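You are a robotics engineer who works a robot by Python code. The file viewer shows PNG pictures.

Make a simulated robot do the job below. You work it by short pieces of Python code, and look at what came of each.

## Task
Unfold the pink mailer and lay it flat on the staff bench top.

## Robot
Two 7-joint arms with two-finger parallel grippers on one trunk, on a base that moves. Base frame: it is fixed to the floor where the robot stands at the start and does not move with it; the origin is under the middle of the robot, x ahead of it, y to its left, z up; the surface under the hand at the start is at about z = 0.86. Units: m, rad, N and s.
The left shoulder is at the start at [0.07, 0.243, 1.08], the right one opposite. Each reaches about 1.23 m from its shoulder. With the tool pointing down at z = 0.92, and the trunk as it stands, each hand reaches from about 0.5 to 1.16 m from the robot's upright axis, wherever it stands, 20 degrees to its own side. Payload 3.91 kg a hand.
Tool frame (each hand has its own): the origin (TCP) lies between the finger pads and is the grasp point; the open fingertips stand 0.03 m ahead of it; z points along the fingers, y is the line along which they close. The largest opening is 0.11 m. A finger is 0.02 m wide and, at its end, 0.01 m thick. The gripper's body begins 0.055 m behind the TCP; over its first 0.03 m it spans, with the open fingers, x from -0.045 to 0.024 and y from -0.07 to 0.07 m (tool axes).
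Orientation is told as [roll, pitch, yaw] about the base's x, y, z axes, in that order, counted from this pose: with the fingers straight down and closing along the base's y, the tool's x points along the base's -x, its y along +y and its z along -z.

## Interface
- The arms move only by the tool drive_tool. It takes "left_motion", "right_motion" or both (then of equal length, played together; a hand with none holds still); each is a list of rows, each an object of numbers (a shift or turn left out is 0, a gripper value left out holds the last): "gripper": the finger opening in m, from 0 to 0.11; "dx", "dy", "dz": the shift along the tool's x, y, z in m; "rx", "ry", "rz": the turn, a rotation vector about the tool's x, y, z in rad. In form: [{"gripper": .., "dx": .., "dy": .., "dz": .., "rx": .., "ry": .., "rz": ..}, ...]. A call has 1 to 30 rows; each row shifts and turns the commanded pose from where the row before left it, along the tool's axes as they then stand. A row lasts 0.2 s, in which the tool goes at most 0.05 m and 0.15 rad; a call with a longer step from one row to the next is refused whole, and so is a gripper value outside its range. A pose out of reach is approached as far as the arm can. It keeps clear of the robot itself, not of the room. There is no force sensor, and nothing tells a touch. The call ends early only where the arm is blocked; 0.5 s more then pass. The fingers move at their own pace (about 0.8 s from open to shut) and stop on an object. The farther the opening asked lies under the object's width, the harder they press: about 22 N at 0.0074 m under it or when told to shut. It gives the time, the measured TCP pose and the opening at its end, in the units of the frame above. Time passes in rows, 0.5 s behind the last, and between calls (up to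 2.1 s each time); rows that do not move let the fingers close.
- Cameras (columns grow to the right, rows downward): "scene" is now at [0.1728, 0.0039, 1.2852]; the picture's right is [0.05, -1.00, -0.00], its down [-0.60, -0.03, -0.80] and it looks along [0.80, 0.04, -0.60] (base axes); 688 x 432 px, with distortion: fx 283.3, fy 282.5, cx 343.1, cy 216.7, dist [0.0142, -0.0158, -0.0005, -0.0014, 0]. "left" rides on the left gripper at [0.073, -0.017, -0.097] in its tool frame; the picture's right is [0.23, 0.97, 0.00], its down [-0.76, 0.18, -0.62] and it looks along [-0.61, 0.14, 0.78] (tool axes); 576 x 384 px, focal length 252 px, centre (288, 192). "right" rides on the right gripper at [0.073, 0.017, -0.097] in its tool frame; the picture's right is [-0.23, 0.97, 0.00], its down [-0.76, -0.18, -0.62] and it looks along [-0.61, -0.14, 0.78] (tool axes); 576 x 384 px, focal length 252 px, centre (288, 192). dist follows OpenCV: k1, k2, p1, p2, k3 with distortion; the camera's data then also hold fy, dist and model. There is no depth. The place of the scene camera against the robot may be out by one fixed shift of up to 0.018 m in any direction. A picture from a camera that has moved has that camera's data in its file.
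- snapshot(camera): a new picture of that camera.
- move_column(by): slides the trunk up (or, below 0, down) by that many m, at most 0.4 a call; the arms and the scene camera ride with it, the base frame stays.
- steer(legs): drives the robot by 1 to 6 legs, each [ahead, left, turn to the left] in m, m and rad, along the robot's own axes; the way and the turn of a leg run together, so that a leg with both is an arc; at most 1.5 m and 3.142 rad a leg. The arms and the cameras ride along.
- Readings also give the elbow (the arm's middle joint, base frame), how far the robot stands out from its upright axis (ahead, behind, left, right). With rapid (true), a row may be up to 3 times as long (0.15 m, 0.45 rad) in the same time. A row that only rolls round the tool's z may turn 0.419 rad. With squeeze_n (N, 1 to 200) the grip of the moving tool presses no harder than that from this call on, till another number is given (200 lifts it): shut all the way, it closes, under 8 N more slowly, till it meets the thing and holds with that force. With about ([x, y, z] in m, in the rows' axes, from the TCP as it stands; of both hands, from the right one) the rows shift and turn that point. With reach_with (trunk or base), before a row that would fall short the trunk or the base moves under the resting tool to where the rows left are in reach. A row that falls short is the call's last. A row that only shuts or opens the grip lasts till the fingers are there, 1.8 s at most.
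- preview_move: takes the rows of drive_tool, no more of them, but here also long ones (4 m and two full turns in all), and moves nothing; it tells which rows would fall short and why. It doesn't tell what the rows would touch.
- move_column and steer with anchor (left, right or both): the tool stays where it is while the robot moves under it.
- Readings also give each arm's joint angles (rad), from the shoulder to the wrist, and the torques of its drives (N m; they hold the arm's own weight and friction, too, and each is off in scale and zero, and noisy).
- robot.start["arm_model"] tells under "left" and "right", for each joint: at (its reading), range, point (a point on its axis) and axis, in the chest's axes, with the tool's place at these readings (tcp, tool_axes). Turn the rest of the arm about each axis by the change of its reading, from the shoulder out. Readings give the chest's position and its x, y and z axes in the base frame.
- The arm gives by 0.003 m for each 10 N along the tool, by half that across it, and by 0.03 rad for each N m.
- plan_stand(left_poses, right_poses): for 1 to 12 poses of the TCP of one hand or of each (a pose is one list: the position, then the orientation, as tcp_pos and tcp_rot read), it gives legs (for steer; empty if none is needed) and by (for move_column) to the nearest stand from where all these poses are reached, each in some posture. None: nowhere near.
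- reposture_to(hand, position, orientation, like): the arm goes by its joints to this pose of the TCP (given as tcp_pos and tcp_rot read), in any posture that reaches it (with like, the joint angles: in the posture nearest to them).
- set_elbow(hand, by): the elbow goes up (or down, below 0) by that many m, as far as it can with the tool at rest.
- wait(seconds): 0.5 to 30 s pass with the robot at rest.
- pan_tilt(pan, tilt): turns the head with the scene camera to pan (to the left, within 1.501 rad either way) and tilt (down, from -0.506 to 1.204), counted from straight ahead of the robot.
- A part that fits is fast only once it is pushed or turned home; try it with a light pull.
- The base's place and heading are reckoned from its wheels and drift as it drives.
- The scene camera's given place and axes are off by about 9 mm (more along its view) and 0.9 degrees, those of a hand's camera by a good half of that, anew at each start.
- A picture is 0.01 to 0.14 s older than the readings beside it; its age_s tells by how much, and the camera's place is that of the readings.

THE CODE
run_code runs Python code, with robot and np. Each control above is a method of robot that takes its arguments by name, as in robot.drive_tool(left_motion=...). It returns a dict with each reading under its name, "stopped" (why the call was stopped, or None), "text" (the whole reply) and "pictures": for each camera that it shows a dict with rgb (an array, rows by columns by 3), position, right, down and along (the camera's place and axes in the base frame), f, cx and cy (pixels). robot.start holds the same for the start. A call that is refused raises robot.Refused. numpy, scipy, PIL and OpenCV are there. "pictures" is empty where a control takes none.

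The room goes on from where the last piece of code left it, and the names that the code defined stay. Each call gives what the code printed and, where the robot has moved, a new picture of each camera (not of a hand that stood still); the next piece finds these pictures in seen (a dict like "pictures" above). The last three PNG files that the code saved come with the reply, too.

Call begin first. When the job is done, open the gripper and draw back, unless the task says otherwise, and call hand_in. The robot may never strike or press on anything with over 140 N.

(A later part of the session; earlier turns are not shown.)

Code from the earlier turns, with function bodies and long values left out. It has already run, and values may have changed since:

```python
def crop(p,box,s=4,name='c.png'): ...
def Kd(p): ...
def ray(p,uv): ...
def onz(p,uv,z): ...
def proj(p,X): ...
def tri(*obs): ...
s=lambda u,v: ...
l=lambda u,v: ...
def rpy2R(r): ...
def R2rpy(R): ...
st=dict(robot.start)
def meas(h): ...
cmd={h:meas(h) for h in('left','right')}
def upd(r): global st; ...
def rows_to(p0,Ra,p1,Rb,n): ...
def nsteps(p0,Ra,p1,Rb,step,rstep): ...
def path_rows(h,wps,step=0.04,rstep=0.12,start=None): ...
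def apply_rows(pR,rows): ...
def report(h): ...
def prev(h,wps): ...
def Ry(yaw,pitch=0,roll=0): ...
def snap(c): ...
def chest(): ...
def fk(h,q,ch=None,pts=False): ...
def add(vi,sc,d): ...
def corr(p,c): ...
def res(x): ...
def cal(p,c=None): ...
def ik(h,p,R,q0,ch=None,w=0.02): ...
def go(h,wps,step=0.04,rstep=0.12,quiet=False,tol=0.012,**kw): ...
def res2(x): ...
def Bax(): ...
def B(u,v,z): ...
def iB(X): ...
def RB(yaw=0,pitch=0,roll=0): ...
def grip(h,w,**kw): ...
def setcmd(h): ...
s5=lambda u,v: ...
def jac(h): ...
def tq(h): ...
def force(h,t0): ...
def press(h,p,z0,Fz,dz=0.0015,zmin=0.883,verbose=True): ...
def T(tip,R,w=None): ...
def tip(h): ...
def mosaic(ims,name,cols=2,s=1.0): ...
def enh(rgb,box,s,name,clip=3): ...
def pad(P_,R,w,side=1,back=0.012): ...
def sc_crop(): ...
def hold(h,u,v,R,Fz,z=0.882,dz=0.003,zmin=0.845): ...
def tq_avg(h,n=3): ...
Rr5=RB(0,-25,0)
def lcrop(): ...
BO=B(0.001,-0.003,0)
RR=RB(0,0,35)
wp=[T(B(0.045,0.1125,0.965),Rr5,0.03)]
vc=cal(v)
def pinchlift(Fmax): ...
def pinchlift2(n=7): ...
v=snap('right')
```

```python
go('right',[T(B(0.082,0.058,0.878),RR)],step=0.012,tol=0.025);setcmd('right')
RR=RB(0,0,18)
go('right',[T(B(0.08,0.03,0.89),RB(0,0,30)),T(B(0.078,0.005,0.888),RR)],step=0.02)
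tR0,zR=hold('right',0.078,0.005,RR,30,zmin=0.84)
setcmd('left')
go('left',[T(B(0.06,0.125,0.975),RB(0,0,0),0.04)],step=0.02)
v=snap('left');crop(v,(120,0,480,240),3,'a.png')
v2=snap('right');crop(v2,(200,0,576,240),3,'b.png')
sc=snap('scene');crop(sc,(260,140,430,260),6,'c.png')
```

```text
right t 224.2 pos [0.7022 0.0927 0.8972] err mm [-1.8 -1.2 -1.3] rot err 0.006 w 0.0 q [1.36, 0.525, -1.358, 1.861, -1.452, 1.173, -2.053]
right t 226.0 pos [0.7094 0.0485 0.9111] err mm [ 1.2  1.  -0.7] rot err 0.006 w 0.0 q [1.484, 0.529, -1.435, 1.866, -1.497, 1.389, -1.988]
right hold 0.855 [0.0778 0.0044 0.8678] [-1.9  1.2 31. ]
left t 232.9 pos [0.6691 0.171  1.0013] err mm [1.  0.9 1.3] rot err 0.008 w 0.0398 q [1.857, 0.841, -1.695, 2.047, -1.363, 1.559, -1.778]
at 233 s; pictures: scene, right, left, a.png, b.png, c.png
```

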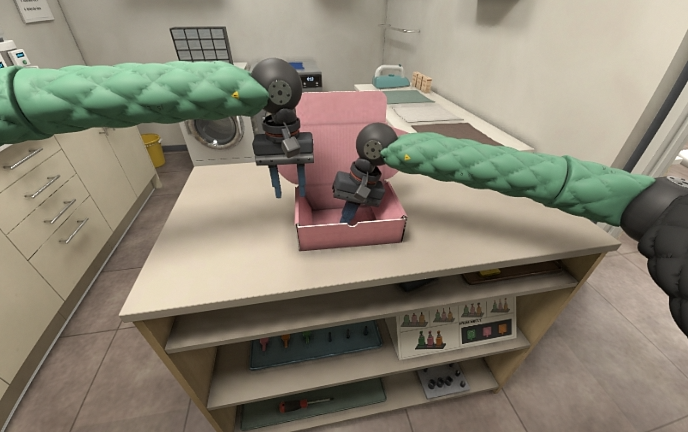

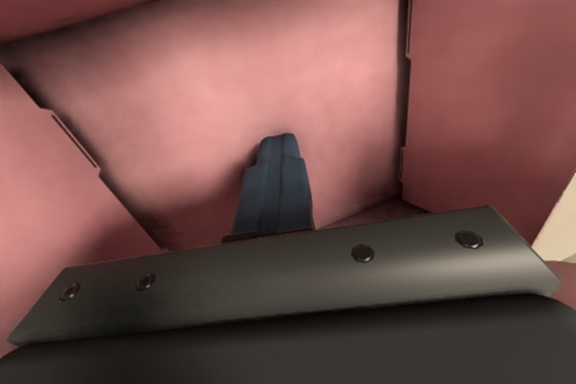

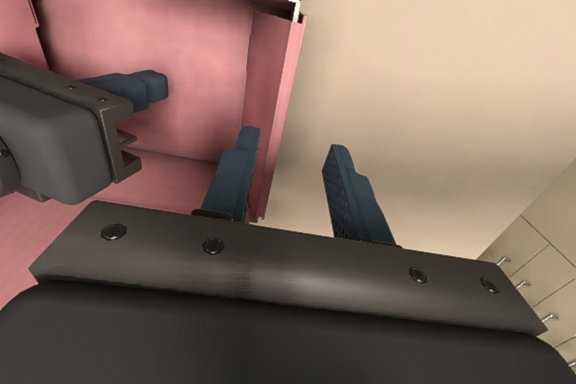

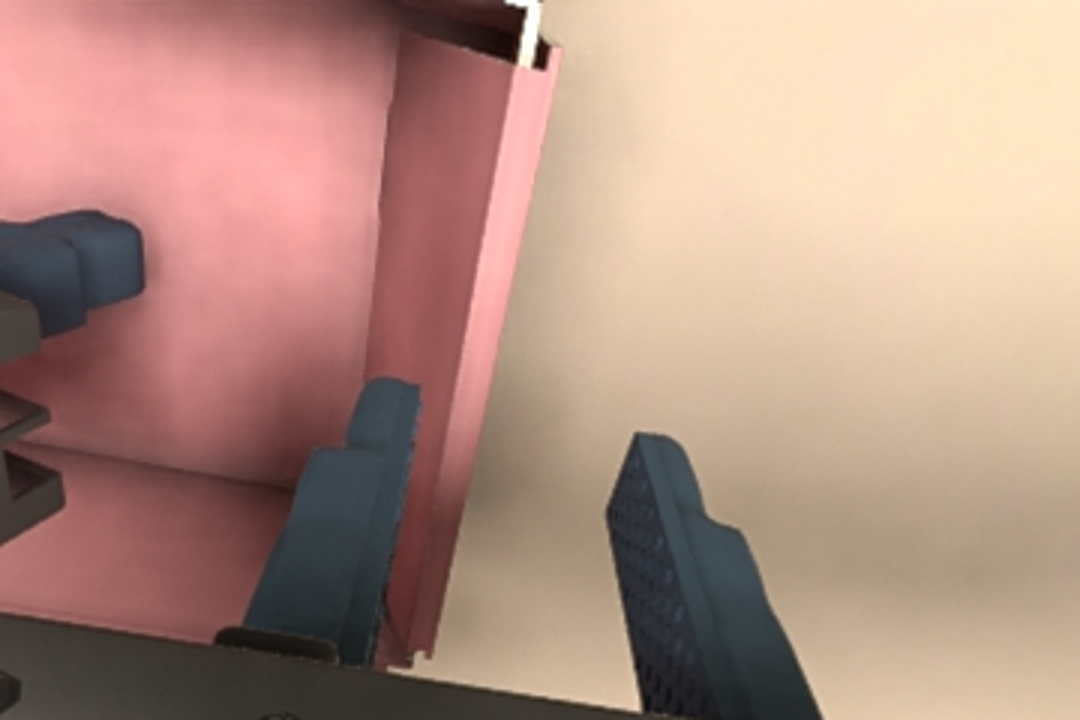

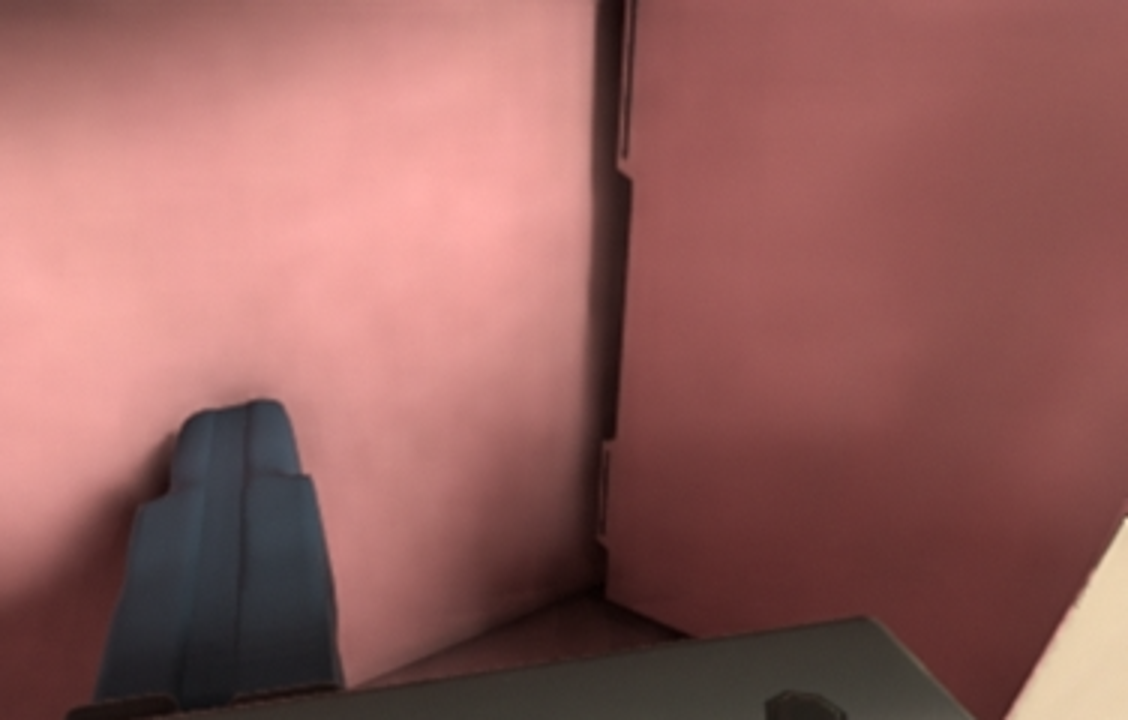

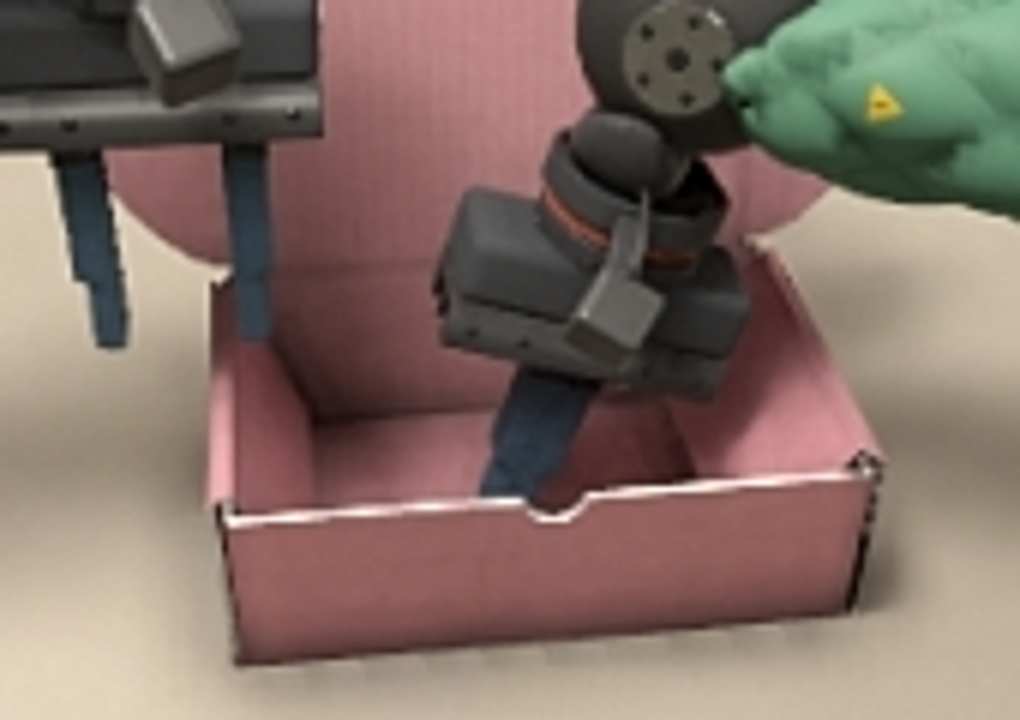

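```python
vc=cal(v)
print([iB(onz(vc,(120+a/3,b/3),0.945)) for a,b in [(516,66),(546,70),(562,46),(412,655),(432,657)]])
Rl=RB(0,0,-40)
go('left',[pad(B(0.07,0.103,0.965),Rl,0.04,-1,0.007),pad(B(0.07,0.106,0.9475),Rl,0.04,-1,0.007)],step=0.015)
tL0=tq('left');ims=[];vv=0.106;z=0.9475
for i in range(12):
    vv+=0.002;z-=0.0004
    go('left',[pad(B(0.07,vv,z),Rl,0.04,-1,0.007)],quiet=True,tol=0.02);F=force('left',tL0);print(round(vv,3),tip('left'),np.round(F,1),tip('right'))
    if i%2: ims.append(snap('right')['rgb'][:240,300:576])
    if F[1]<-17:break
ims.append(snap('right')['rgb'][:240,300:576]);mosaic(ims,'b.png',cols=4,s=1.3)
v=snap('left');crop(v,(120,0,480,240),3,'a.png')
```

```text
[array([0.0045, 0.1122, 0.945 ]), array([0.0039, 0.1175, 0.945 ]), array([-0.    ,  0.1193,  0.945 ]), array([0.15  , 0.1147, 0.945 ]), array([0.1495, 0.1206, 0.945 ])]
left t 234.8 pos [0.6772 0.1794 0.9508] err mm [ 0.6 -0.2  2.4] rot err 0.002 w 0.0398 q [1.593, 1.084, -1.564, 2.103, -1.26, 0.948, -2.039]
0.108 [0.071  0.1191 0.9295] [0.6 1.9 1.3] [0.0778 0.0043 0.8677]
0.11 [0.0705 0.1214 0.9305] [0.7 0.2 0.4] [0.0778 0.0043 0.8677]
0.112 [0.0715 0.1246 0.9294] [-1.2  2.   2.5] [0.0778 0.0043 0.8677]
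0.114 [0.0716 0.1262 0.9295] [ 1.2 -1.2  2.1] [0.0778 0.0043 0.8677]
0.116 [0.072  0.128  0.9302] [ 1.3 -0.1  1.6] [0.0778 0.0043 0.8677]
0.118 [0.0705 0.1286 0.9283] [ 0.1 -2.8  2.5] [0.0778 0.0043 0.8677]
0.12 [0.0701 0.1293 0.9287] [ 2.7 -6.1  1.2] [0.0778 0.0043 0.8677]
0.122 [0.0703 0.1312 0.9293] [ 1.7 -5.3  6.9] [0.0778 0.0043 0.8677]
0.124 [0.0707 0.1337 0.9297] [ 0.7 -6.8  6.4] [0.0778 0.0043 0.8677]
0.126 [0.0701 0.1364 0.9288] [ 1.4 -6.5  6.9] [0.0779 0.0043 0.8677]
0.128 [0.0697 0.1386 0.9302] [ 1.  -4.4  8.6] [0.0779 0.0044 0.8677]
0.13 [0.071  0.1414 0.9288] [ 0.6 -3.   8.8] [0.078  0.0044 0.8677]
at 242 s; pictures: scene, left, b.png, a.png
```

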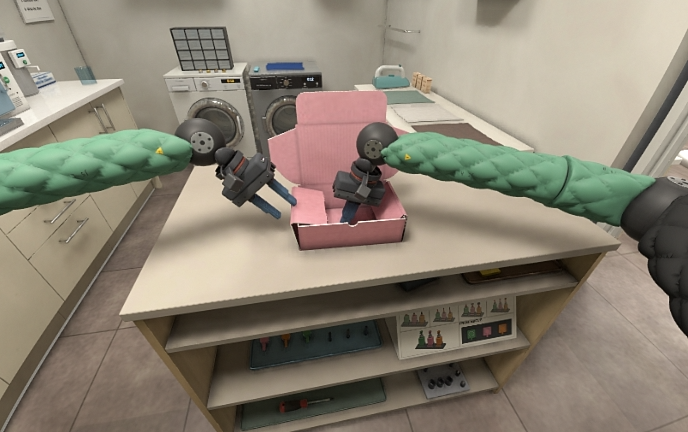

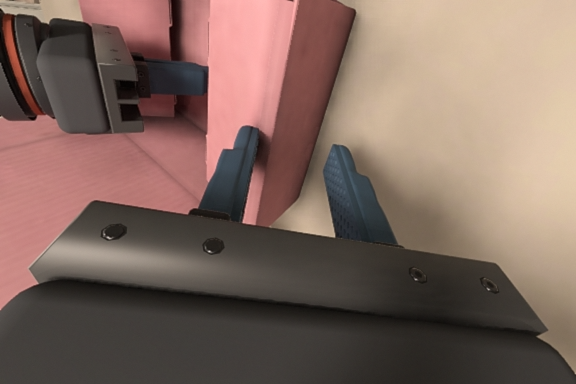

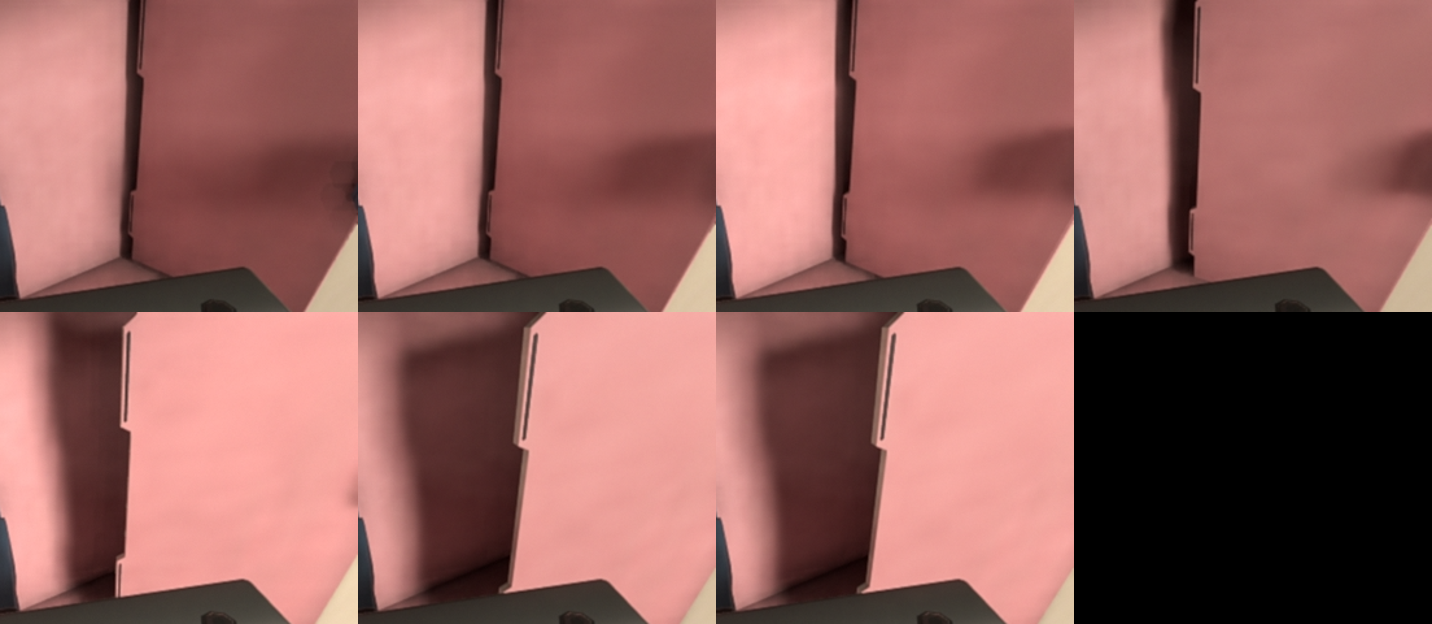

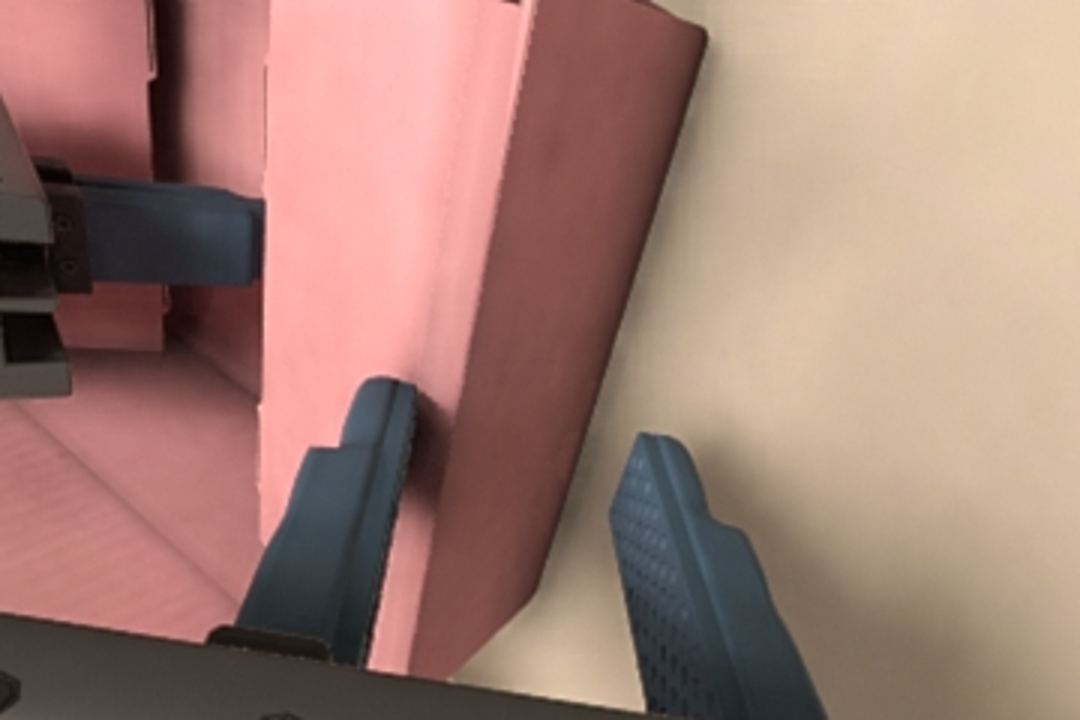

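```python
def arcpush(h,sgn,a0,a1,r,rolls,t0,da=4,Fn=6,u=0.07,w=0.04,vb=0.116,shots=(),cam='scene',bx=(230,150,370,260)):
    ims=[];A=np.arange(a0,a1+.01,da)
    for k,a in enumerate(A):
        ar=np.radians(a);roll=np.interp(a,[a0,a1],rolls);R=RB(0,0,-sgn*roll)
        go(h,[pad(B(u,sgn*(vb+r*np.sin(ar)),0.867+r*np.cos(ar)),R,w,-sgn,0.0)],quiet=True,tol=0.02)
        F=force(h,t0);Fr=sgn*F[1]*np.sin(ar)+F[2]*np.cos(ar);print(a,round(r,4),tip(h),np.round(F,1),round(Fr,1))
        r+=np.clip((Fr-Fn)*0.0002,-0.0008,0.002)
        if k%3==2: ims.append(snap(cam)['rgb'][bx[1]:bx[3],bx[0]:bx[2]])
        if np.linalg.norm(F)>22:break
    return ims,r
ims,r_=arcpush('left',1,11,43,0.0745,[40,36],tL0)
mosaic(ims,'b.png',cols=3,s=3.6)
```

```text
11.0 0.0745 [0.0722 0.1474 0.9303] [ 1.8 -3.1  3.3] 2.6
15.0 0.0738 [0.0723 0.1523 0.9291] [ 1.4 -0.7  7. ] 6.6
19.0 0.0739 [0.0711 0.1568 0.9291] [1.6 0.1 5.5] 5.2
23.0 0.0738 [0.0726 0.1621 0.9263] [2.9 1.4 9. ] 8.8
27.0 0.0744 [0.0723 0.1685 0.9228] [0.9 1.5 6.1] 6.1
31.0 0.0744 [0.0734 0.1721 0.9222] [1.5 2.5 7. ] 7.3
35.0 0.0746 [0.0723 0.1771 0.9207] [2.3 1.5 8. ] 7.5
39.0 0.0749 [0.0725 0.1815 0.9175] [2.5 1.5 7.5] 6.8
43.0 0.0751 [0.0716 0.1855 0.9143] [1.5 2.4 6.9] 6.7
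at 247 s; pictures: scene, left, b.png
```

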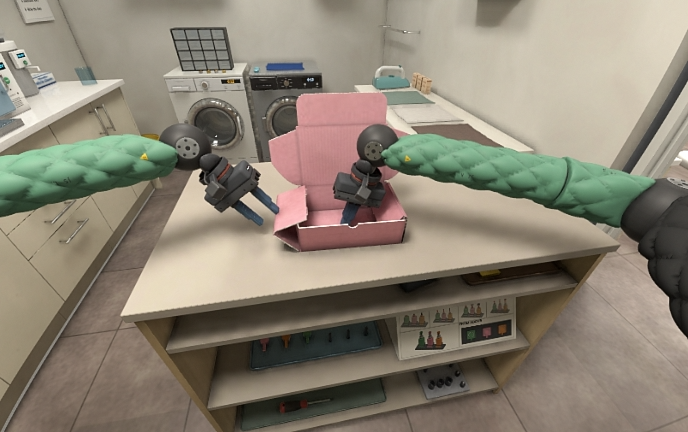

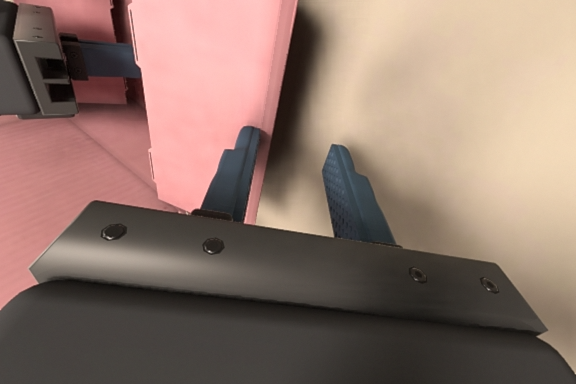

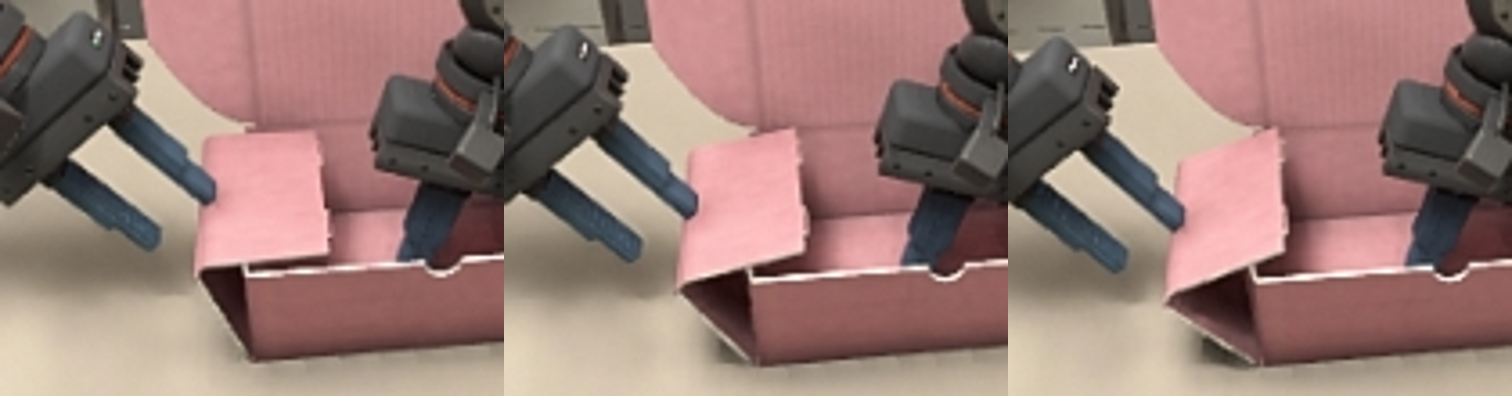

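```python
box=(230,150,370,260);ims=[sc_crop()]
p=cmd['left'][0];go('left',[(p+[0,0,0.03],None),(p+[0,0.01,0.06],None)],step=0.012)
ims.append(sc_crop());mosaic(ims,'b.png',cols=2,s=5)
v=snap('right');crop(v,(200,0,576,240),3,'a.png')
```

```text
left t 248.6 pos [0.6653 0.2551 0.9916] err mm [0.2 1.3 1.2] rot err 0.003 w 0.0396 q [1.655, 1.192, -1.534, 2.096, -1.182, 1.1, -2.124]
at 249 s; pictures: scene, left, b.png, a.png
```

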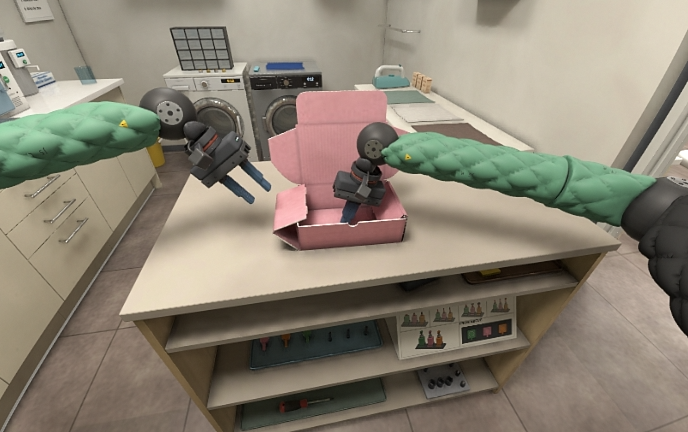

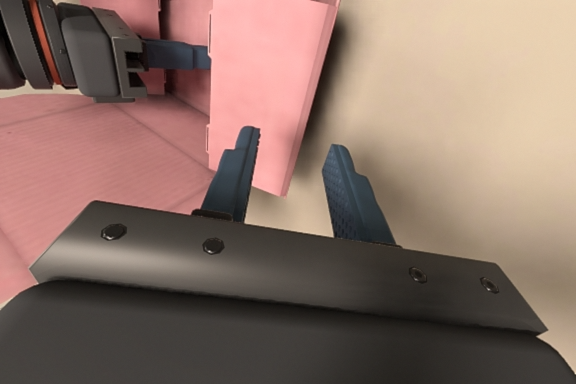

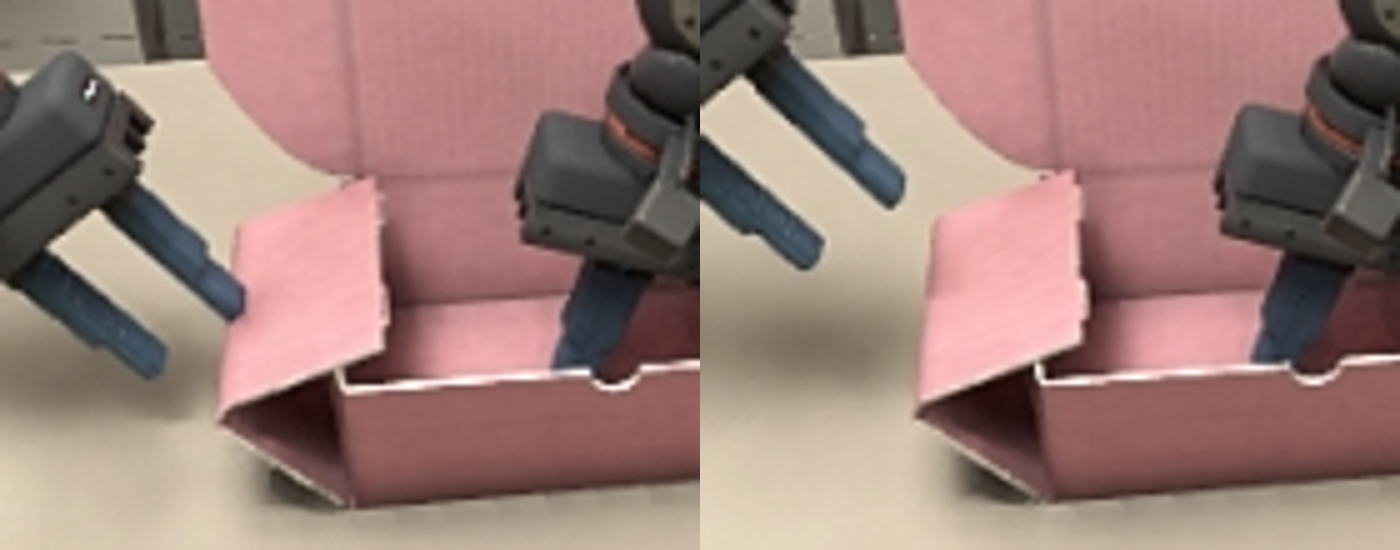

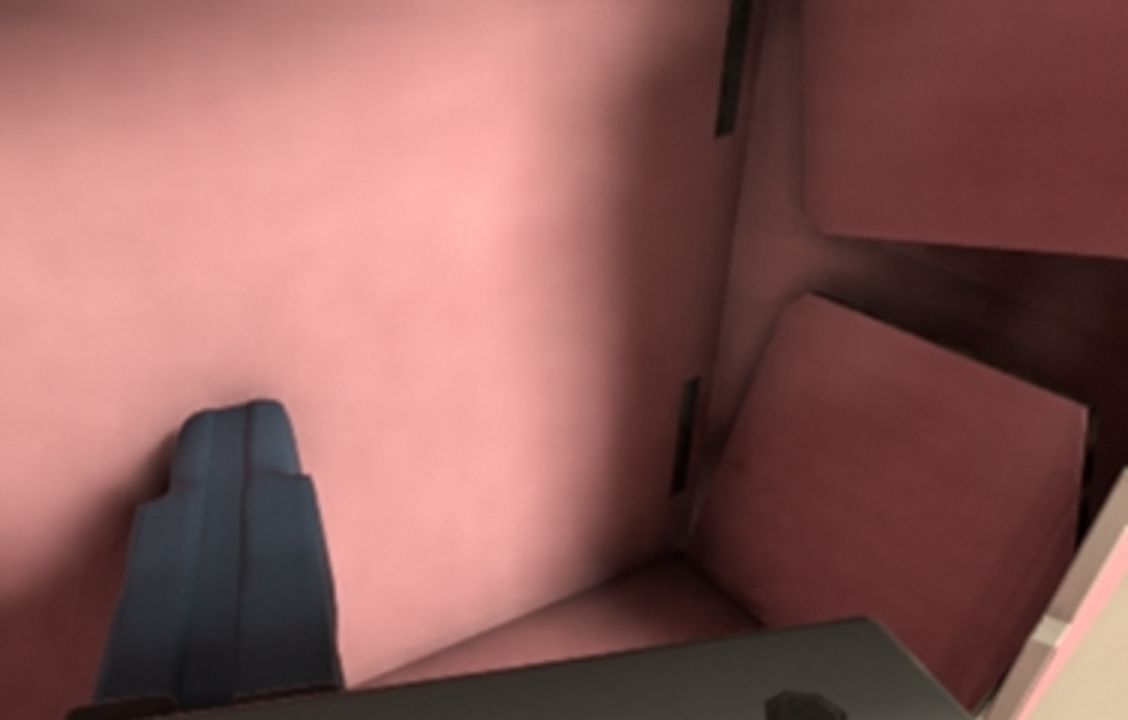

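```python
scc=cal(snap('scene'),'scene');vc=cal(snap('left'))
s5b=lambda a,b:(230+(a-700)/5,150+b/5)
for n,a,b in [('edge back',(1074,176),(209,168)),('peak back',(937,217),(286,196))]:
    X,e=tri((scc,s5b(*a)),(vc,b));print(n,iB(X),e)
from PIL import ImageDraw
def overlay(p,c,segs,box,s,name):
    im=crop(p,box,s,name);d=ImageDraw.Draw(im);pc=cal(p,c)
    for sg in segs:
        uv=(proj(pc,np.array([B(*x) for x in sg]))-np.array(box[:2]))*s
        d.line([tuple(x) for x in uv],fill=(0,255,0),width=1)
    im.save(name)
def onu(p,uv,u):
    o,d=ray(p,uv);U,V=Bax();t=(u-(o-BO)@U)/(d@U);return iB(o+d*t)
for a in [(1083,345),(917,415),(1050,503)]: print(onu(scc,s5b(*a),0.002))
```

```text
edge back [0.1496 0.097  0.9475] [0.0015, 0.0015]
peak back [0.1542 0.1691 0.9208] [0.0025, 0.0025]
[0.002  0.0951 0.9509]
[0.002  0.1667 0.9195]
[0.002  0.1157 0.8631]
at 249 s; pictures: none, as the robot has not moved
```

```python
setcmd('left')
Rl=RB(0,0,8);W=0.11
def E(v,z,R=None,back=0.011,u=0.075,sgn=1): return pad(B(u,sgn*v,z),Rl if R is None else R,W,-sgn,back)
wp=[E(0.10,0.99),E(0.088,0.975),E(0.088,0.949)]
prev('left',wp);go('left',wp,step=0.02)
tL0=tq('left');ims=[sc_crop()]
for vv,z in [(0.098,0.950),(0.11,0.953),(0.125,0.955),(0.14,0.954),(0.155,0.951),(0.17,0.947),(0.185,0.943)]:
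    go('left',[E(vv,z)],step=0.008,quiet=True);F=force('left',tL0);print(vv,np.round(F,1));ims.append(sc_crop())
    if np.linalg.norm(F)>15:break
mosaic(ims,'b.png',cols=4,s=2.7)
```

```text
every row is in reach
left t 251.1 pos [0.6825 0.187  0.9712] err mm [ 2.4 -1.   0.7] rot err 0.002 w 0.1097 q [1.819, 0.813, -1.719, 2.019, -1.438, 1.665, -1.777]
0.098 [-1.6 -1.9  0.3]
0.11 [-1.3 -0.8  2.9]
0.125 [-1.3 -0.4  0.8]
0.14 [-1.4  1.5  5.3]
0.155 [-0.5  0.7  3.7]
0.17 [-1.1  0.2  5. ]
0.185 [-1.9  1.3  8.5]
at 257 s; pictures: scene, left, b.png
```

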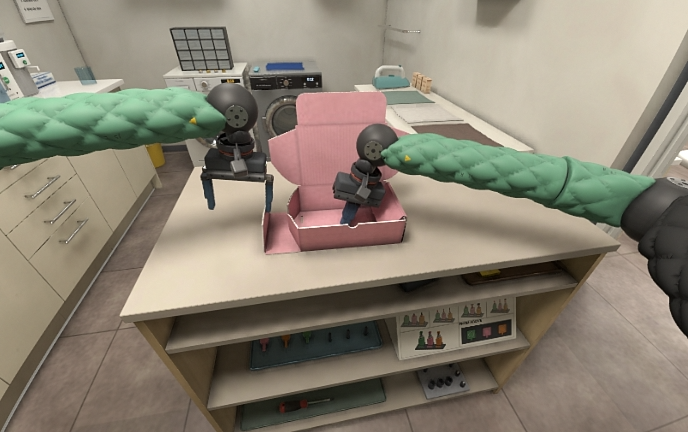

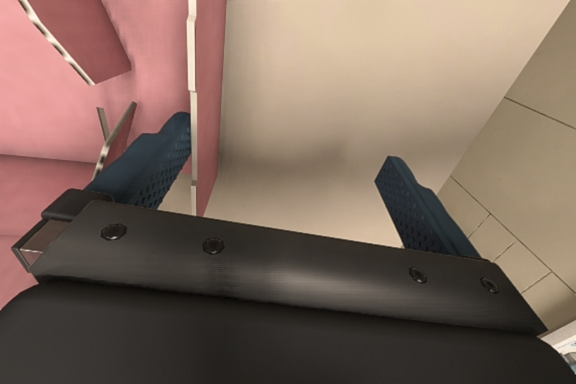

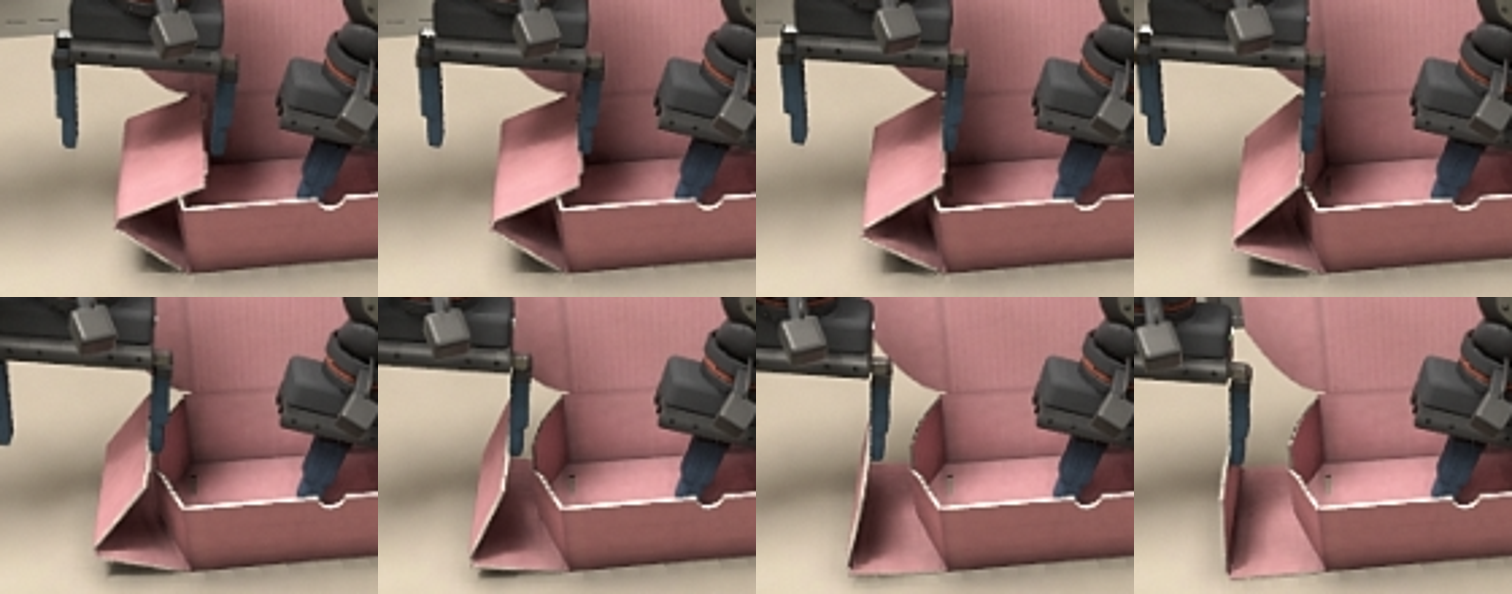

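```python
Rl=RB(0,0,4)
wp=[E(0.191+0.06*np.sin(a),0.8695+0.06*np.cos(a),back=0) for a in np.radians([0,10,20,30,40,50,60,70,78,84])]
go('left',wp,step=0.008);print(np.round(force('left',tL0),1))
box=(190,150,370,270);ims=[sc_crop()]
t0=tq('left')
for z in [0.872,0.869,0.867,0.865]:
    go('left',[E(0.251,z,back=0)],quiet=True);F=force('left',t0);print(z,tip('left'),np.round(F,1))
    if F[2]>5:break
ims.append(sc_crop())
go('left',[E(0.251,0.90,back=0),E(0.25,0.96,back=0)],step=0.015)
ims.append(sc_crop());upd(robot.wait(seconds=5));ims.append(sc_crop());mosaic(ims,'b.png',cols=2,s=4)
```

```text
left t 260.9 pos [0.654  0.3497 0.9074] err mm [2.5 1.  2.9] rot err 0.004 w 0.1097 q [1.728, 1.138, -1.74, 2.094, -1.566, 1.576, -2.014]
[ 1.3 -1.  10.6]
0.872 [0.0764 0.3075 0.8784] [0.4 1.6 0.5]
0.869 [0.0759 0.3069 0.8734] [-2.8  2.5  0.7]
0.867 [0.0763 0.3064 0.8728] [-0.   2.8  0.5]
0.865 [0.0765 0.3062 0.8723] [-3.2  3.6  5.3]
left t 265.2 pos [0.6539 0.3496 0.9895] err mm [2.3 1.5 0.7] rot err 0.001 w 0.1097 q [1.848, 1.127, -1.705, 2.079, -1.45, 1.679, -2.023]
at 270 s; pictures: scene, left, b.png
```

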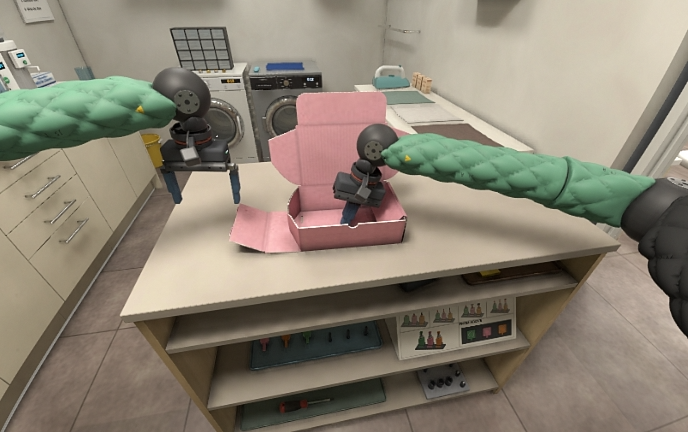

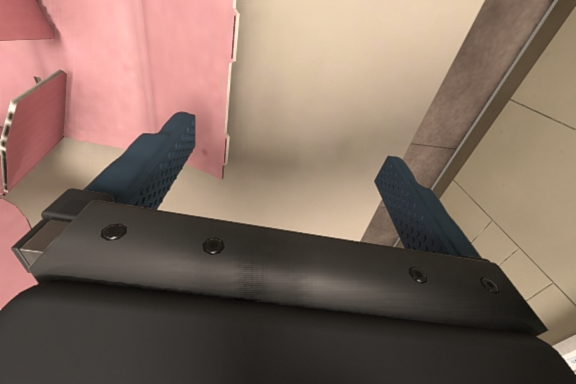

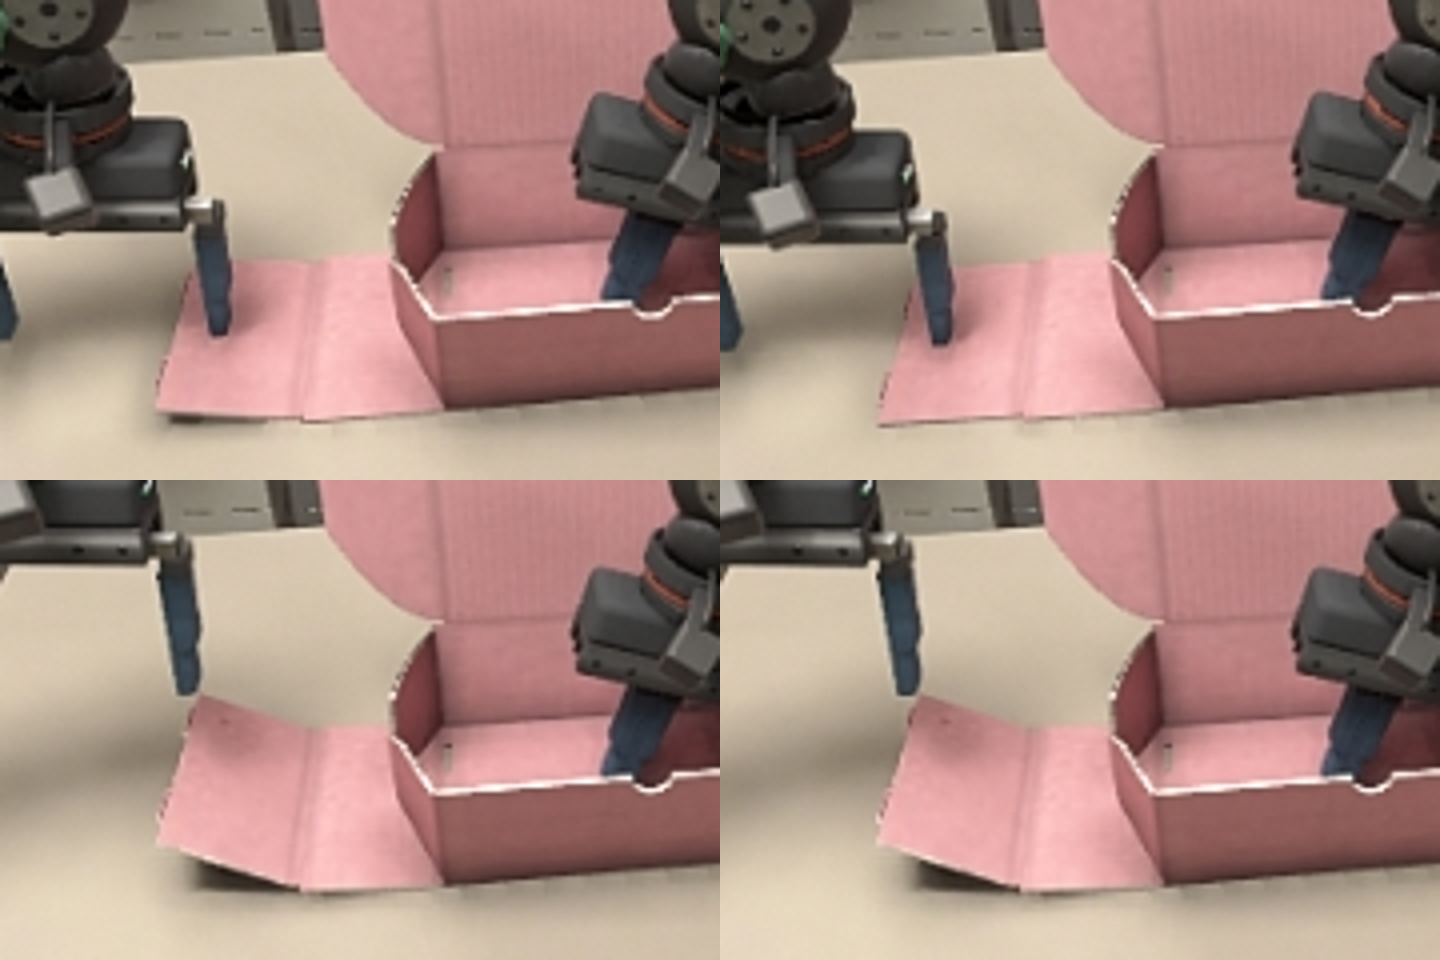

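```python
scc=cal(snap('scene'),'scene')
def ang(a,b): d=b-a;return round(float(np.degrees(np.arctan2(d[2],abs(d[1])))),1)
f4=lambda a,b,ox=720,oy=480:(190+(a-ox)/4,150+(b-oy)/4)
pts=[onu(scc,f4(1163,884),0.0),onu(scc,f4(1021,891),0.0),onu(scc,f4(1022,887),0.004),onu(scc,f4(878,844),0.004)]
print(np.array(pts),ang(pts[0],pts[1]),ang(pts[2],pts[3]))
pts=[onu(scc,f4(1163,408,720,0),0.0),onu(scc,f4(1024,419,720,0),0.0),onu(scc,f4(1025,415,720,0),0.004),onu(scc,f4(879,425,720,0),0.004)]
print(np.array(pts),ang(pts[0],pts[1]),ang(pts[2],pts[3]))
setcmd('left')
R_=RB(0,0,0)
go('left',[T(B(0.075,0.2,0.95),R_,0.0)]);grip('left',0.0)
ims=[sc_crop()]
t0,z=hold('left',0.075,0.198,R_,25,z=0.885)
ims.append(sc_crop());upd(robot.wait(seconds=5));ims.append(sc_crop())
go('left',[T(B(0.075,0.2,0.95),R_)],step=0.015,tol=0.03)
ims.append(sc_crop());mosaic(ims,'b.png',cols=2,s=4)
```

```text
[[-0.      0.1138  0.8665]
 [ 0.      0.1911  0.8693]
 [ 0.004   0.1911  0.8685]
 [ 0.004   0.2595  0.9071]] 2.1 29.4
[[-0.      0.114   0.8635]
 [-0.      0.1904  0.8631]
 [ 0.004   0.1904  0.8623]
 [ 0.004   0.2687  0.8631]] -0.3 0.6
left t 271.3 pos [0.6664 0.2457 0.9767] err mm [-3.3 -0.8  1.7] rot err 0.004 w 0.0002 q [1.798, 0.976, -1.677, 2.073, -1.429, 1.576, -1.871]
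left width 0.0002
left hold 0.855 [0.0745 0.1973 0.867 ] [-0.2  8.2 31.7]
left t 284.7 pos [0.6687 0.2452 0.9767] err mm [-1.  -1.3  1.7] rot err 0.003 w 0.0002 q [1.796, 0.974, -1.677, 2.07, -1.428, 1.58, -1.876]
at 285 s; pictures: scene, left, b.png
```

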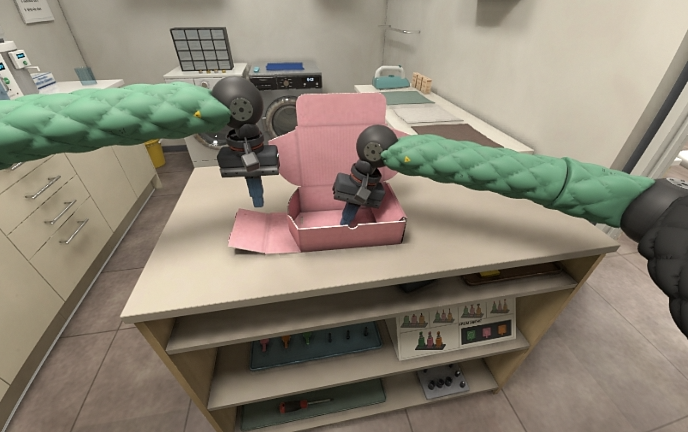

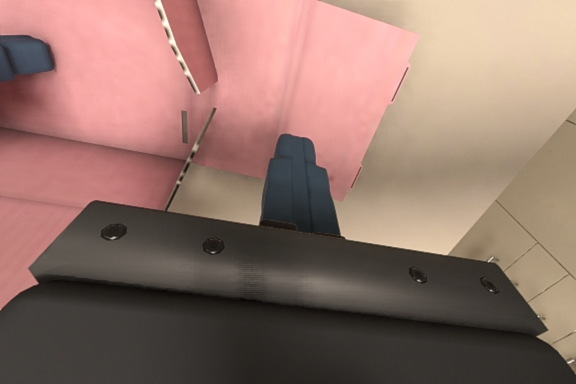

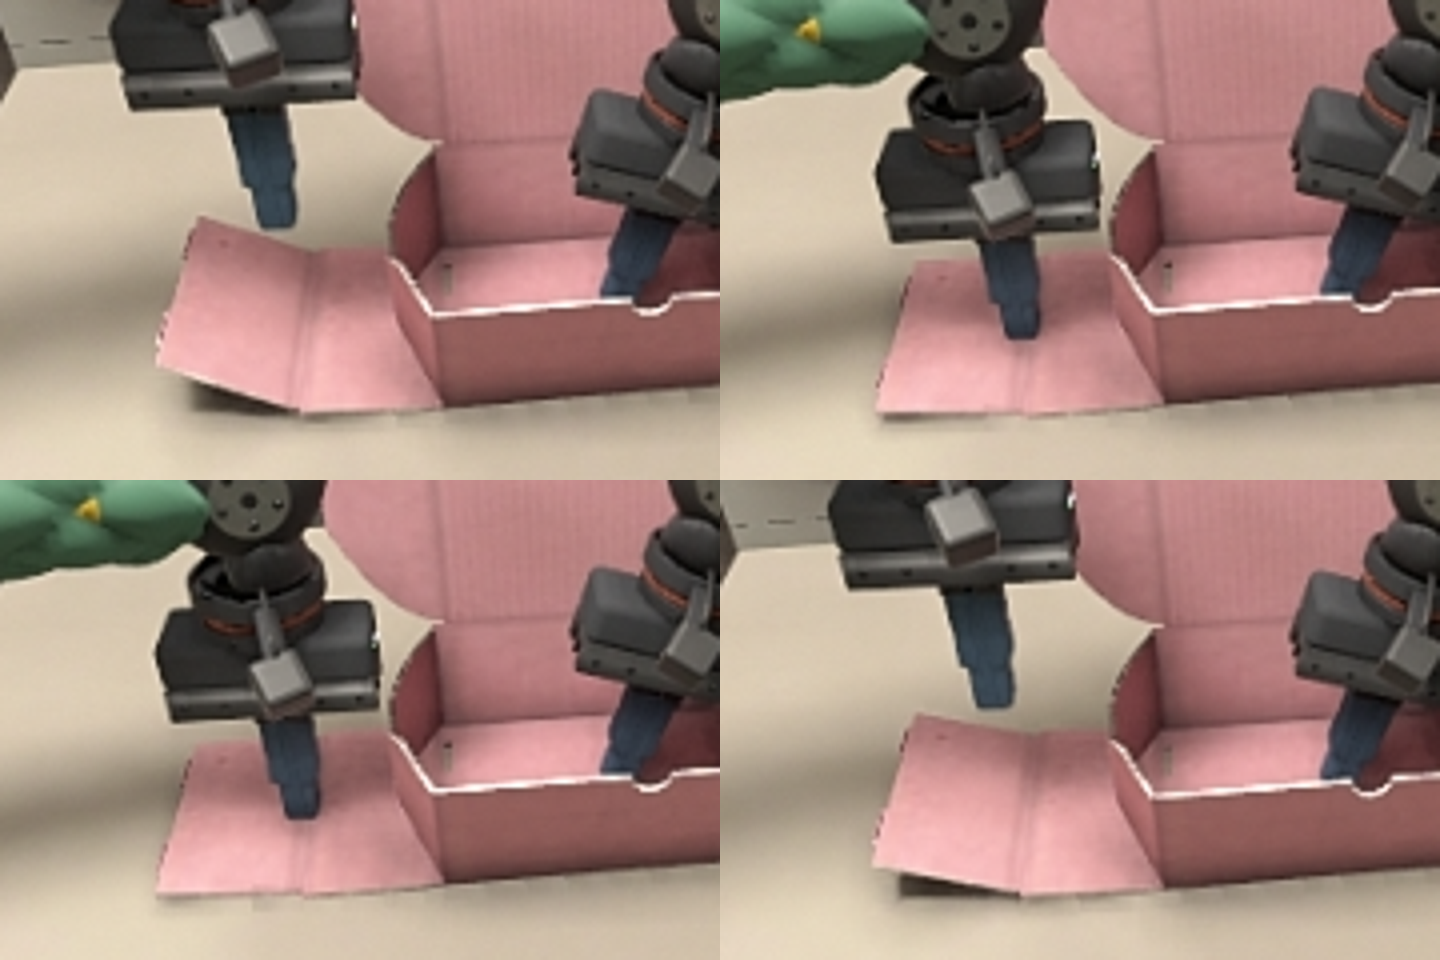

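```python
ims=[sc_crop()]
setcmd('left')
go('left',[T(B(0.075,0.235,0.93),R_)],quiet=True)
t0,z=hold('left',0.075,0.235,R_,7,z=0.878)
upd(robot.wait(seconds=20));ims.append(sc_crop())
go('left',[T(B(0.075,0.235,0.95),R_)],step=0.015,tol=0.03)
ims.append(sc_crop());upd(robot.wait(seconds=10));ims.append(sc_crop());mosaic(ims,'b.png',cols=2,s=4)
```

```text
left hold 0.863 [0.076  0.2343 0.8679] [-3.6  3.2 12. ]
left t 310.6 pos [0.6635 0.2823 0.975 ] err mm [-0.1  1.3  0. ] rot err 0.003 w 0.0002 q [1.815, 1.037, -1.695, 2.077, -1.426, 1.587, -1.932]
at 321 s; pictures: scene, left, b.png
```

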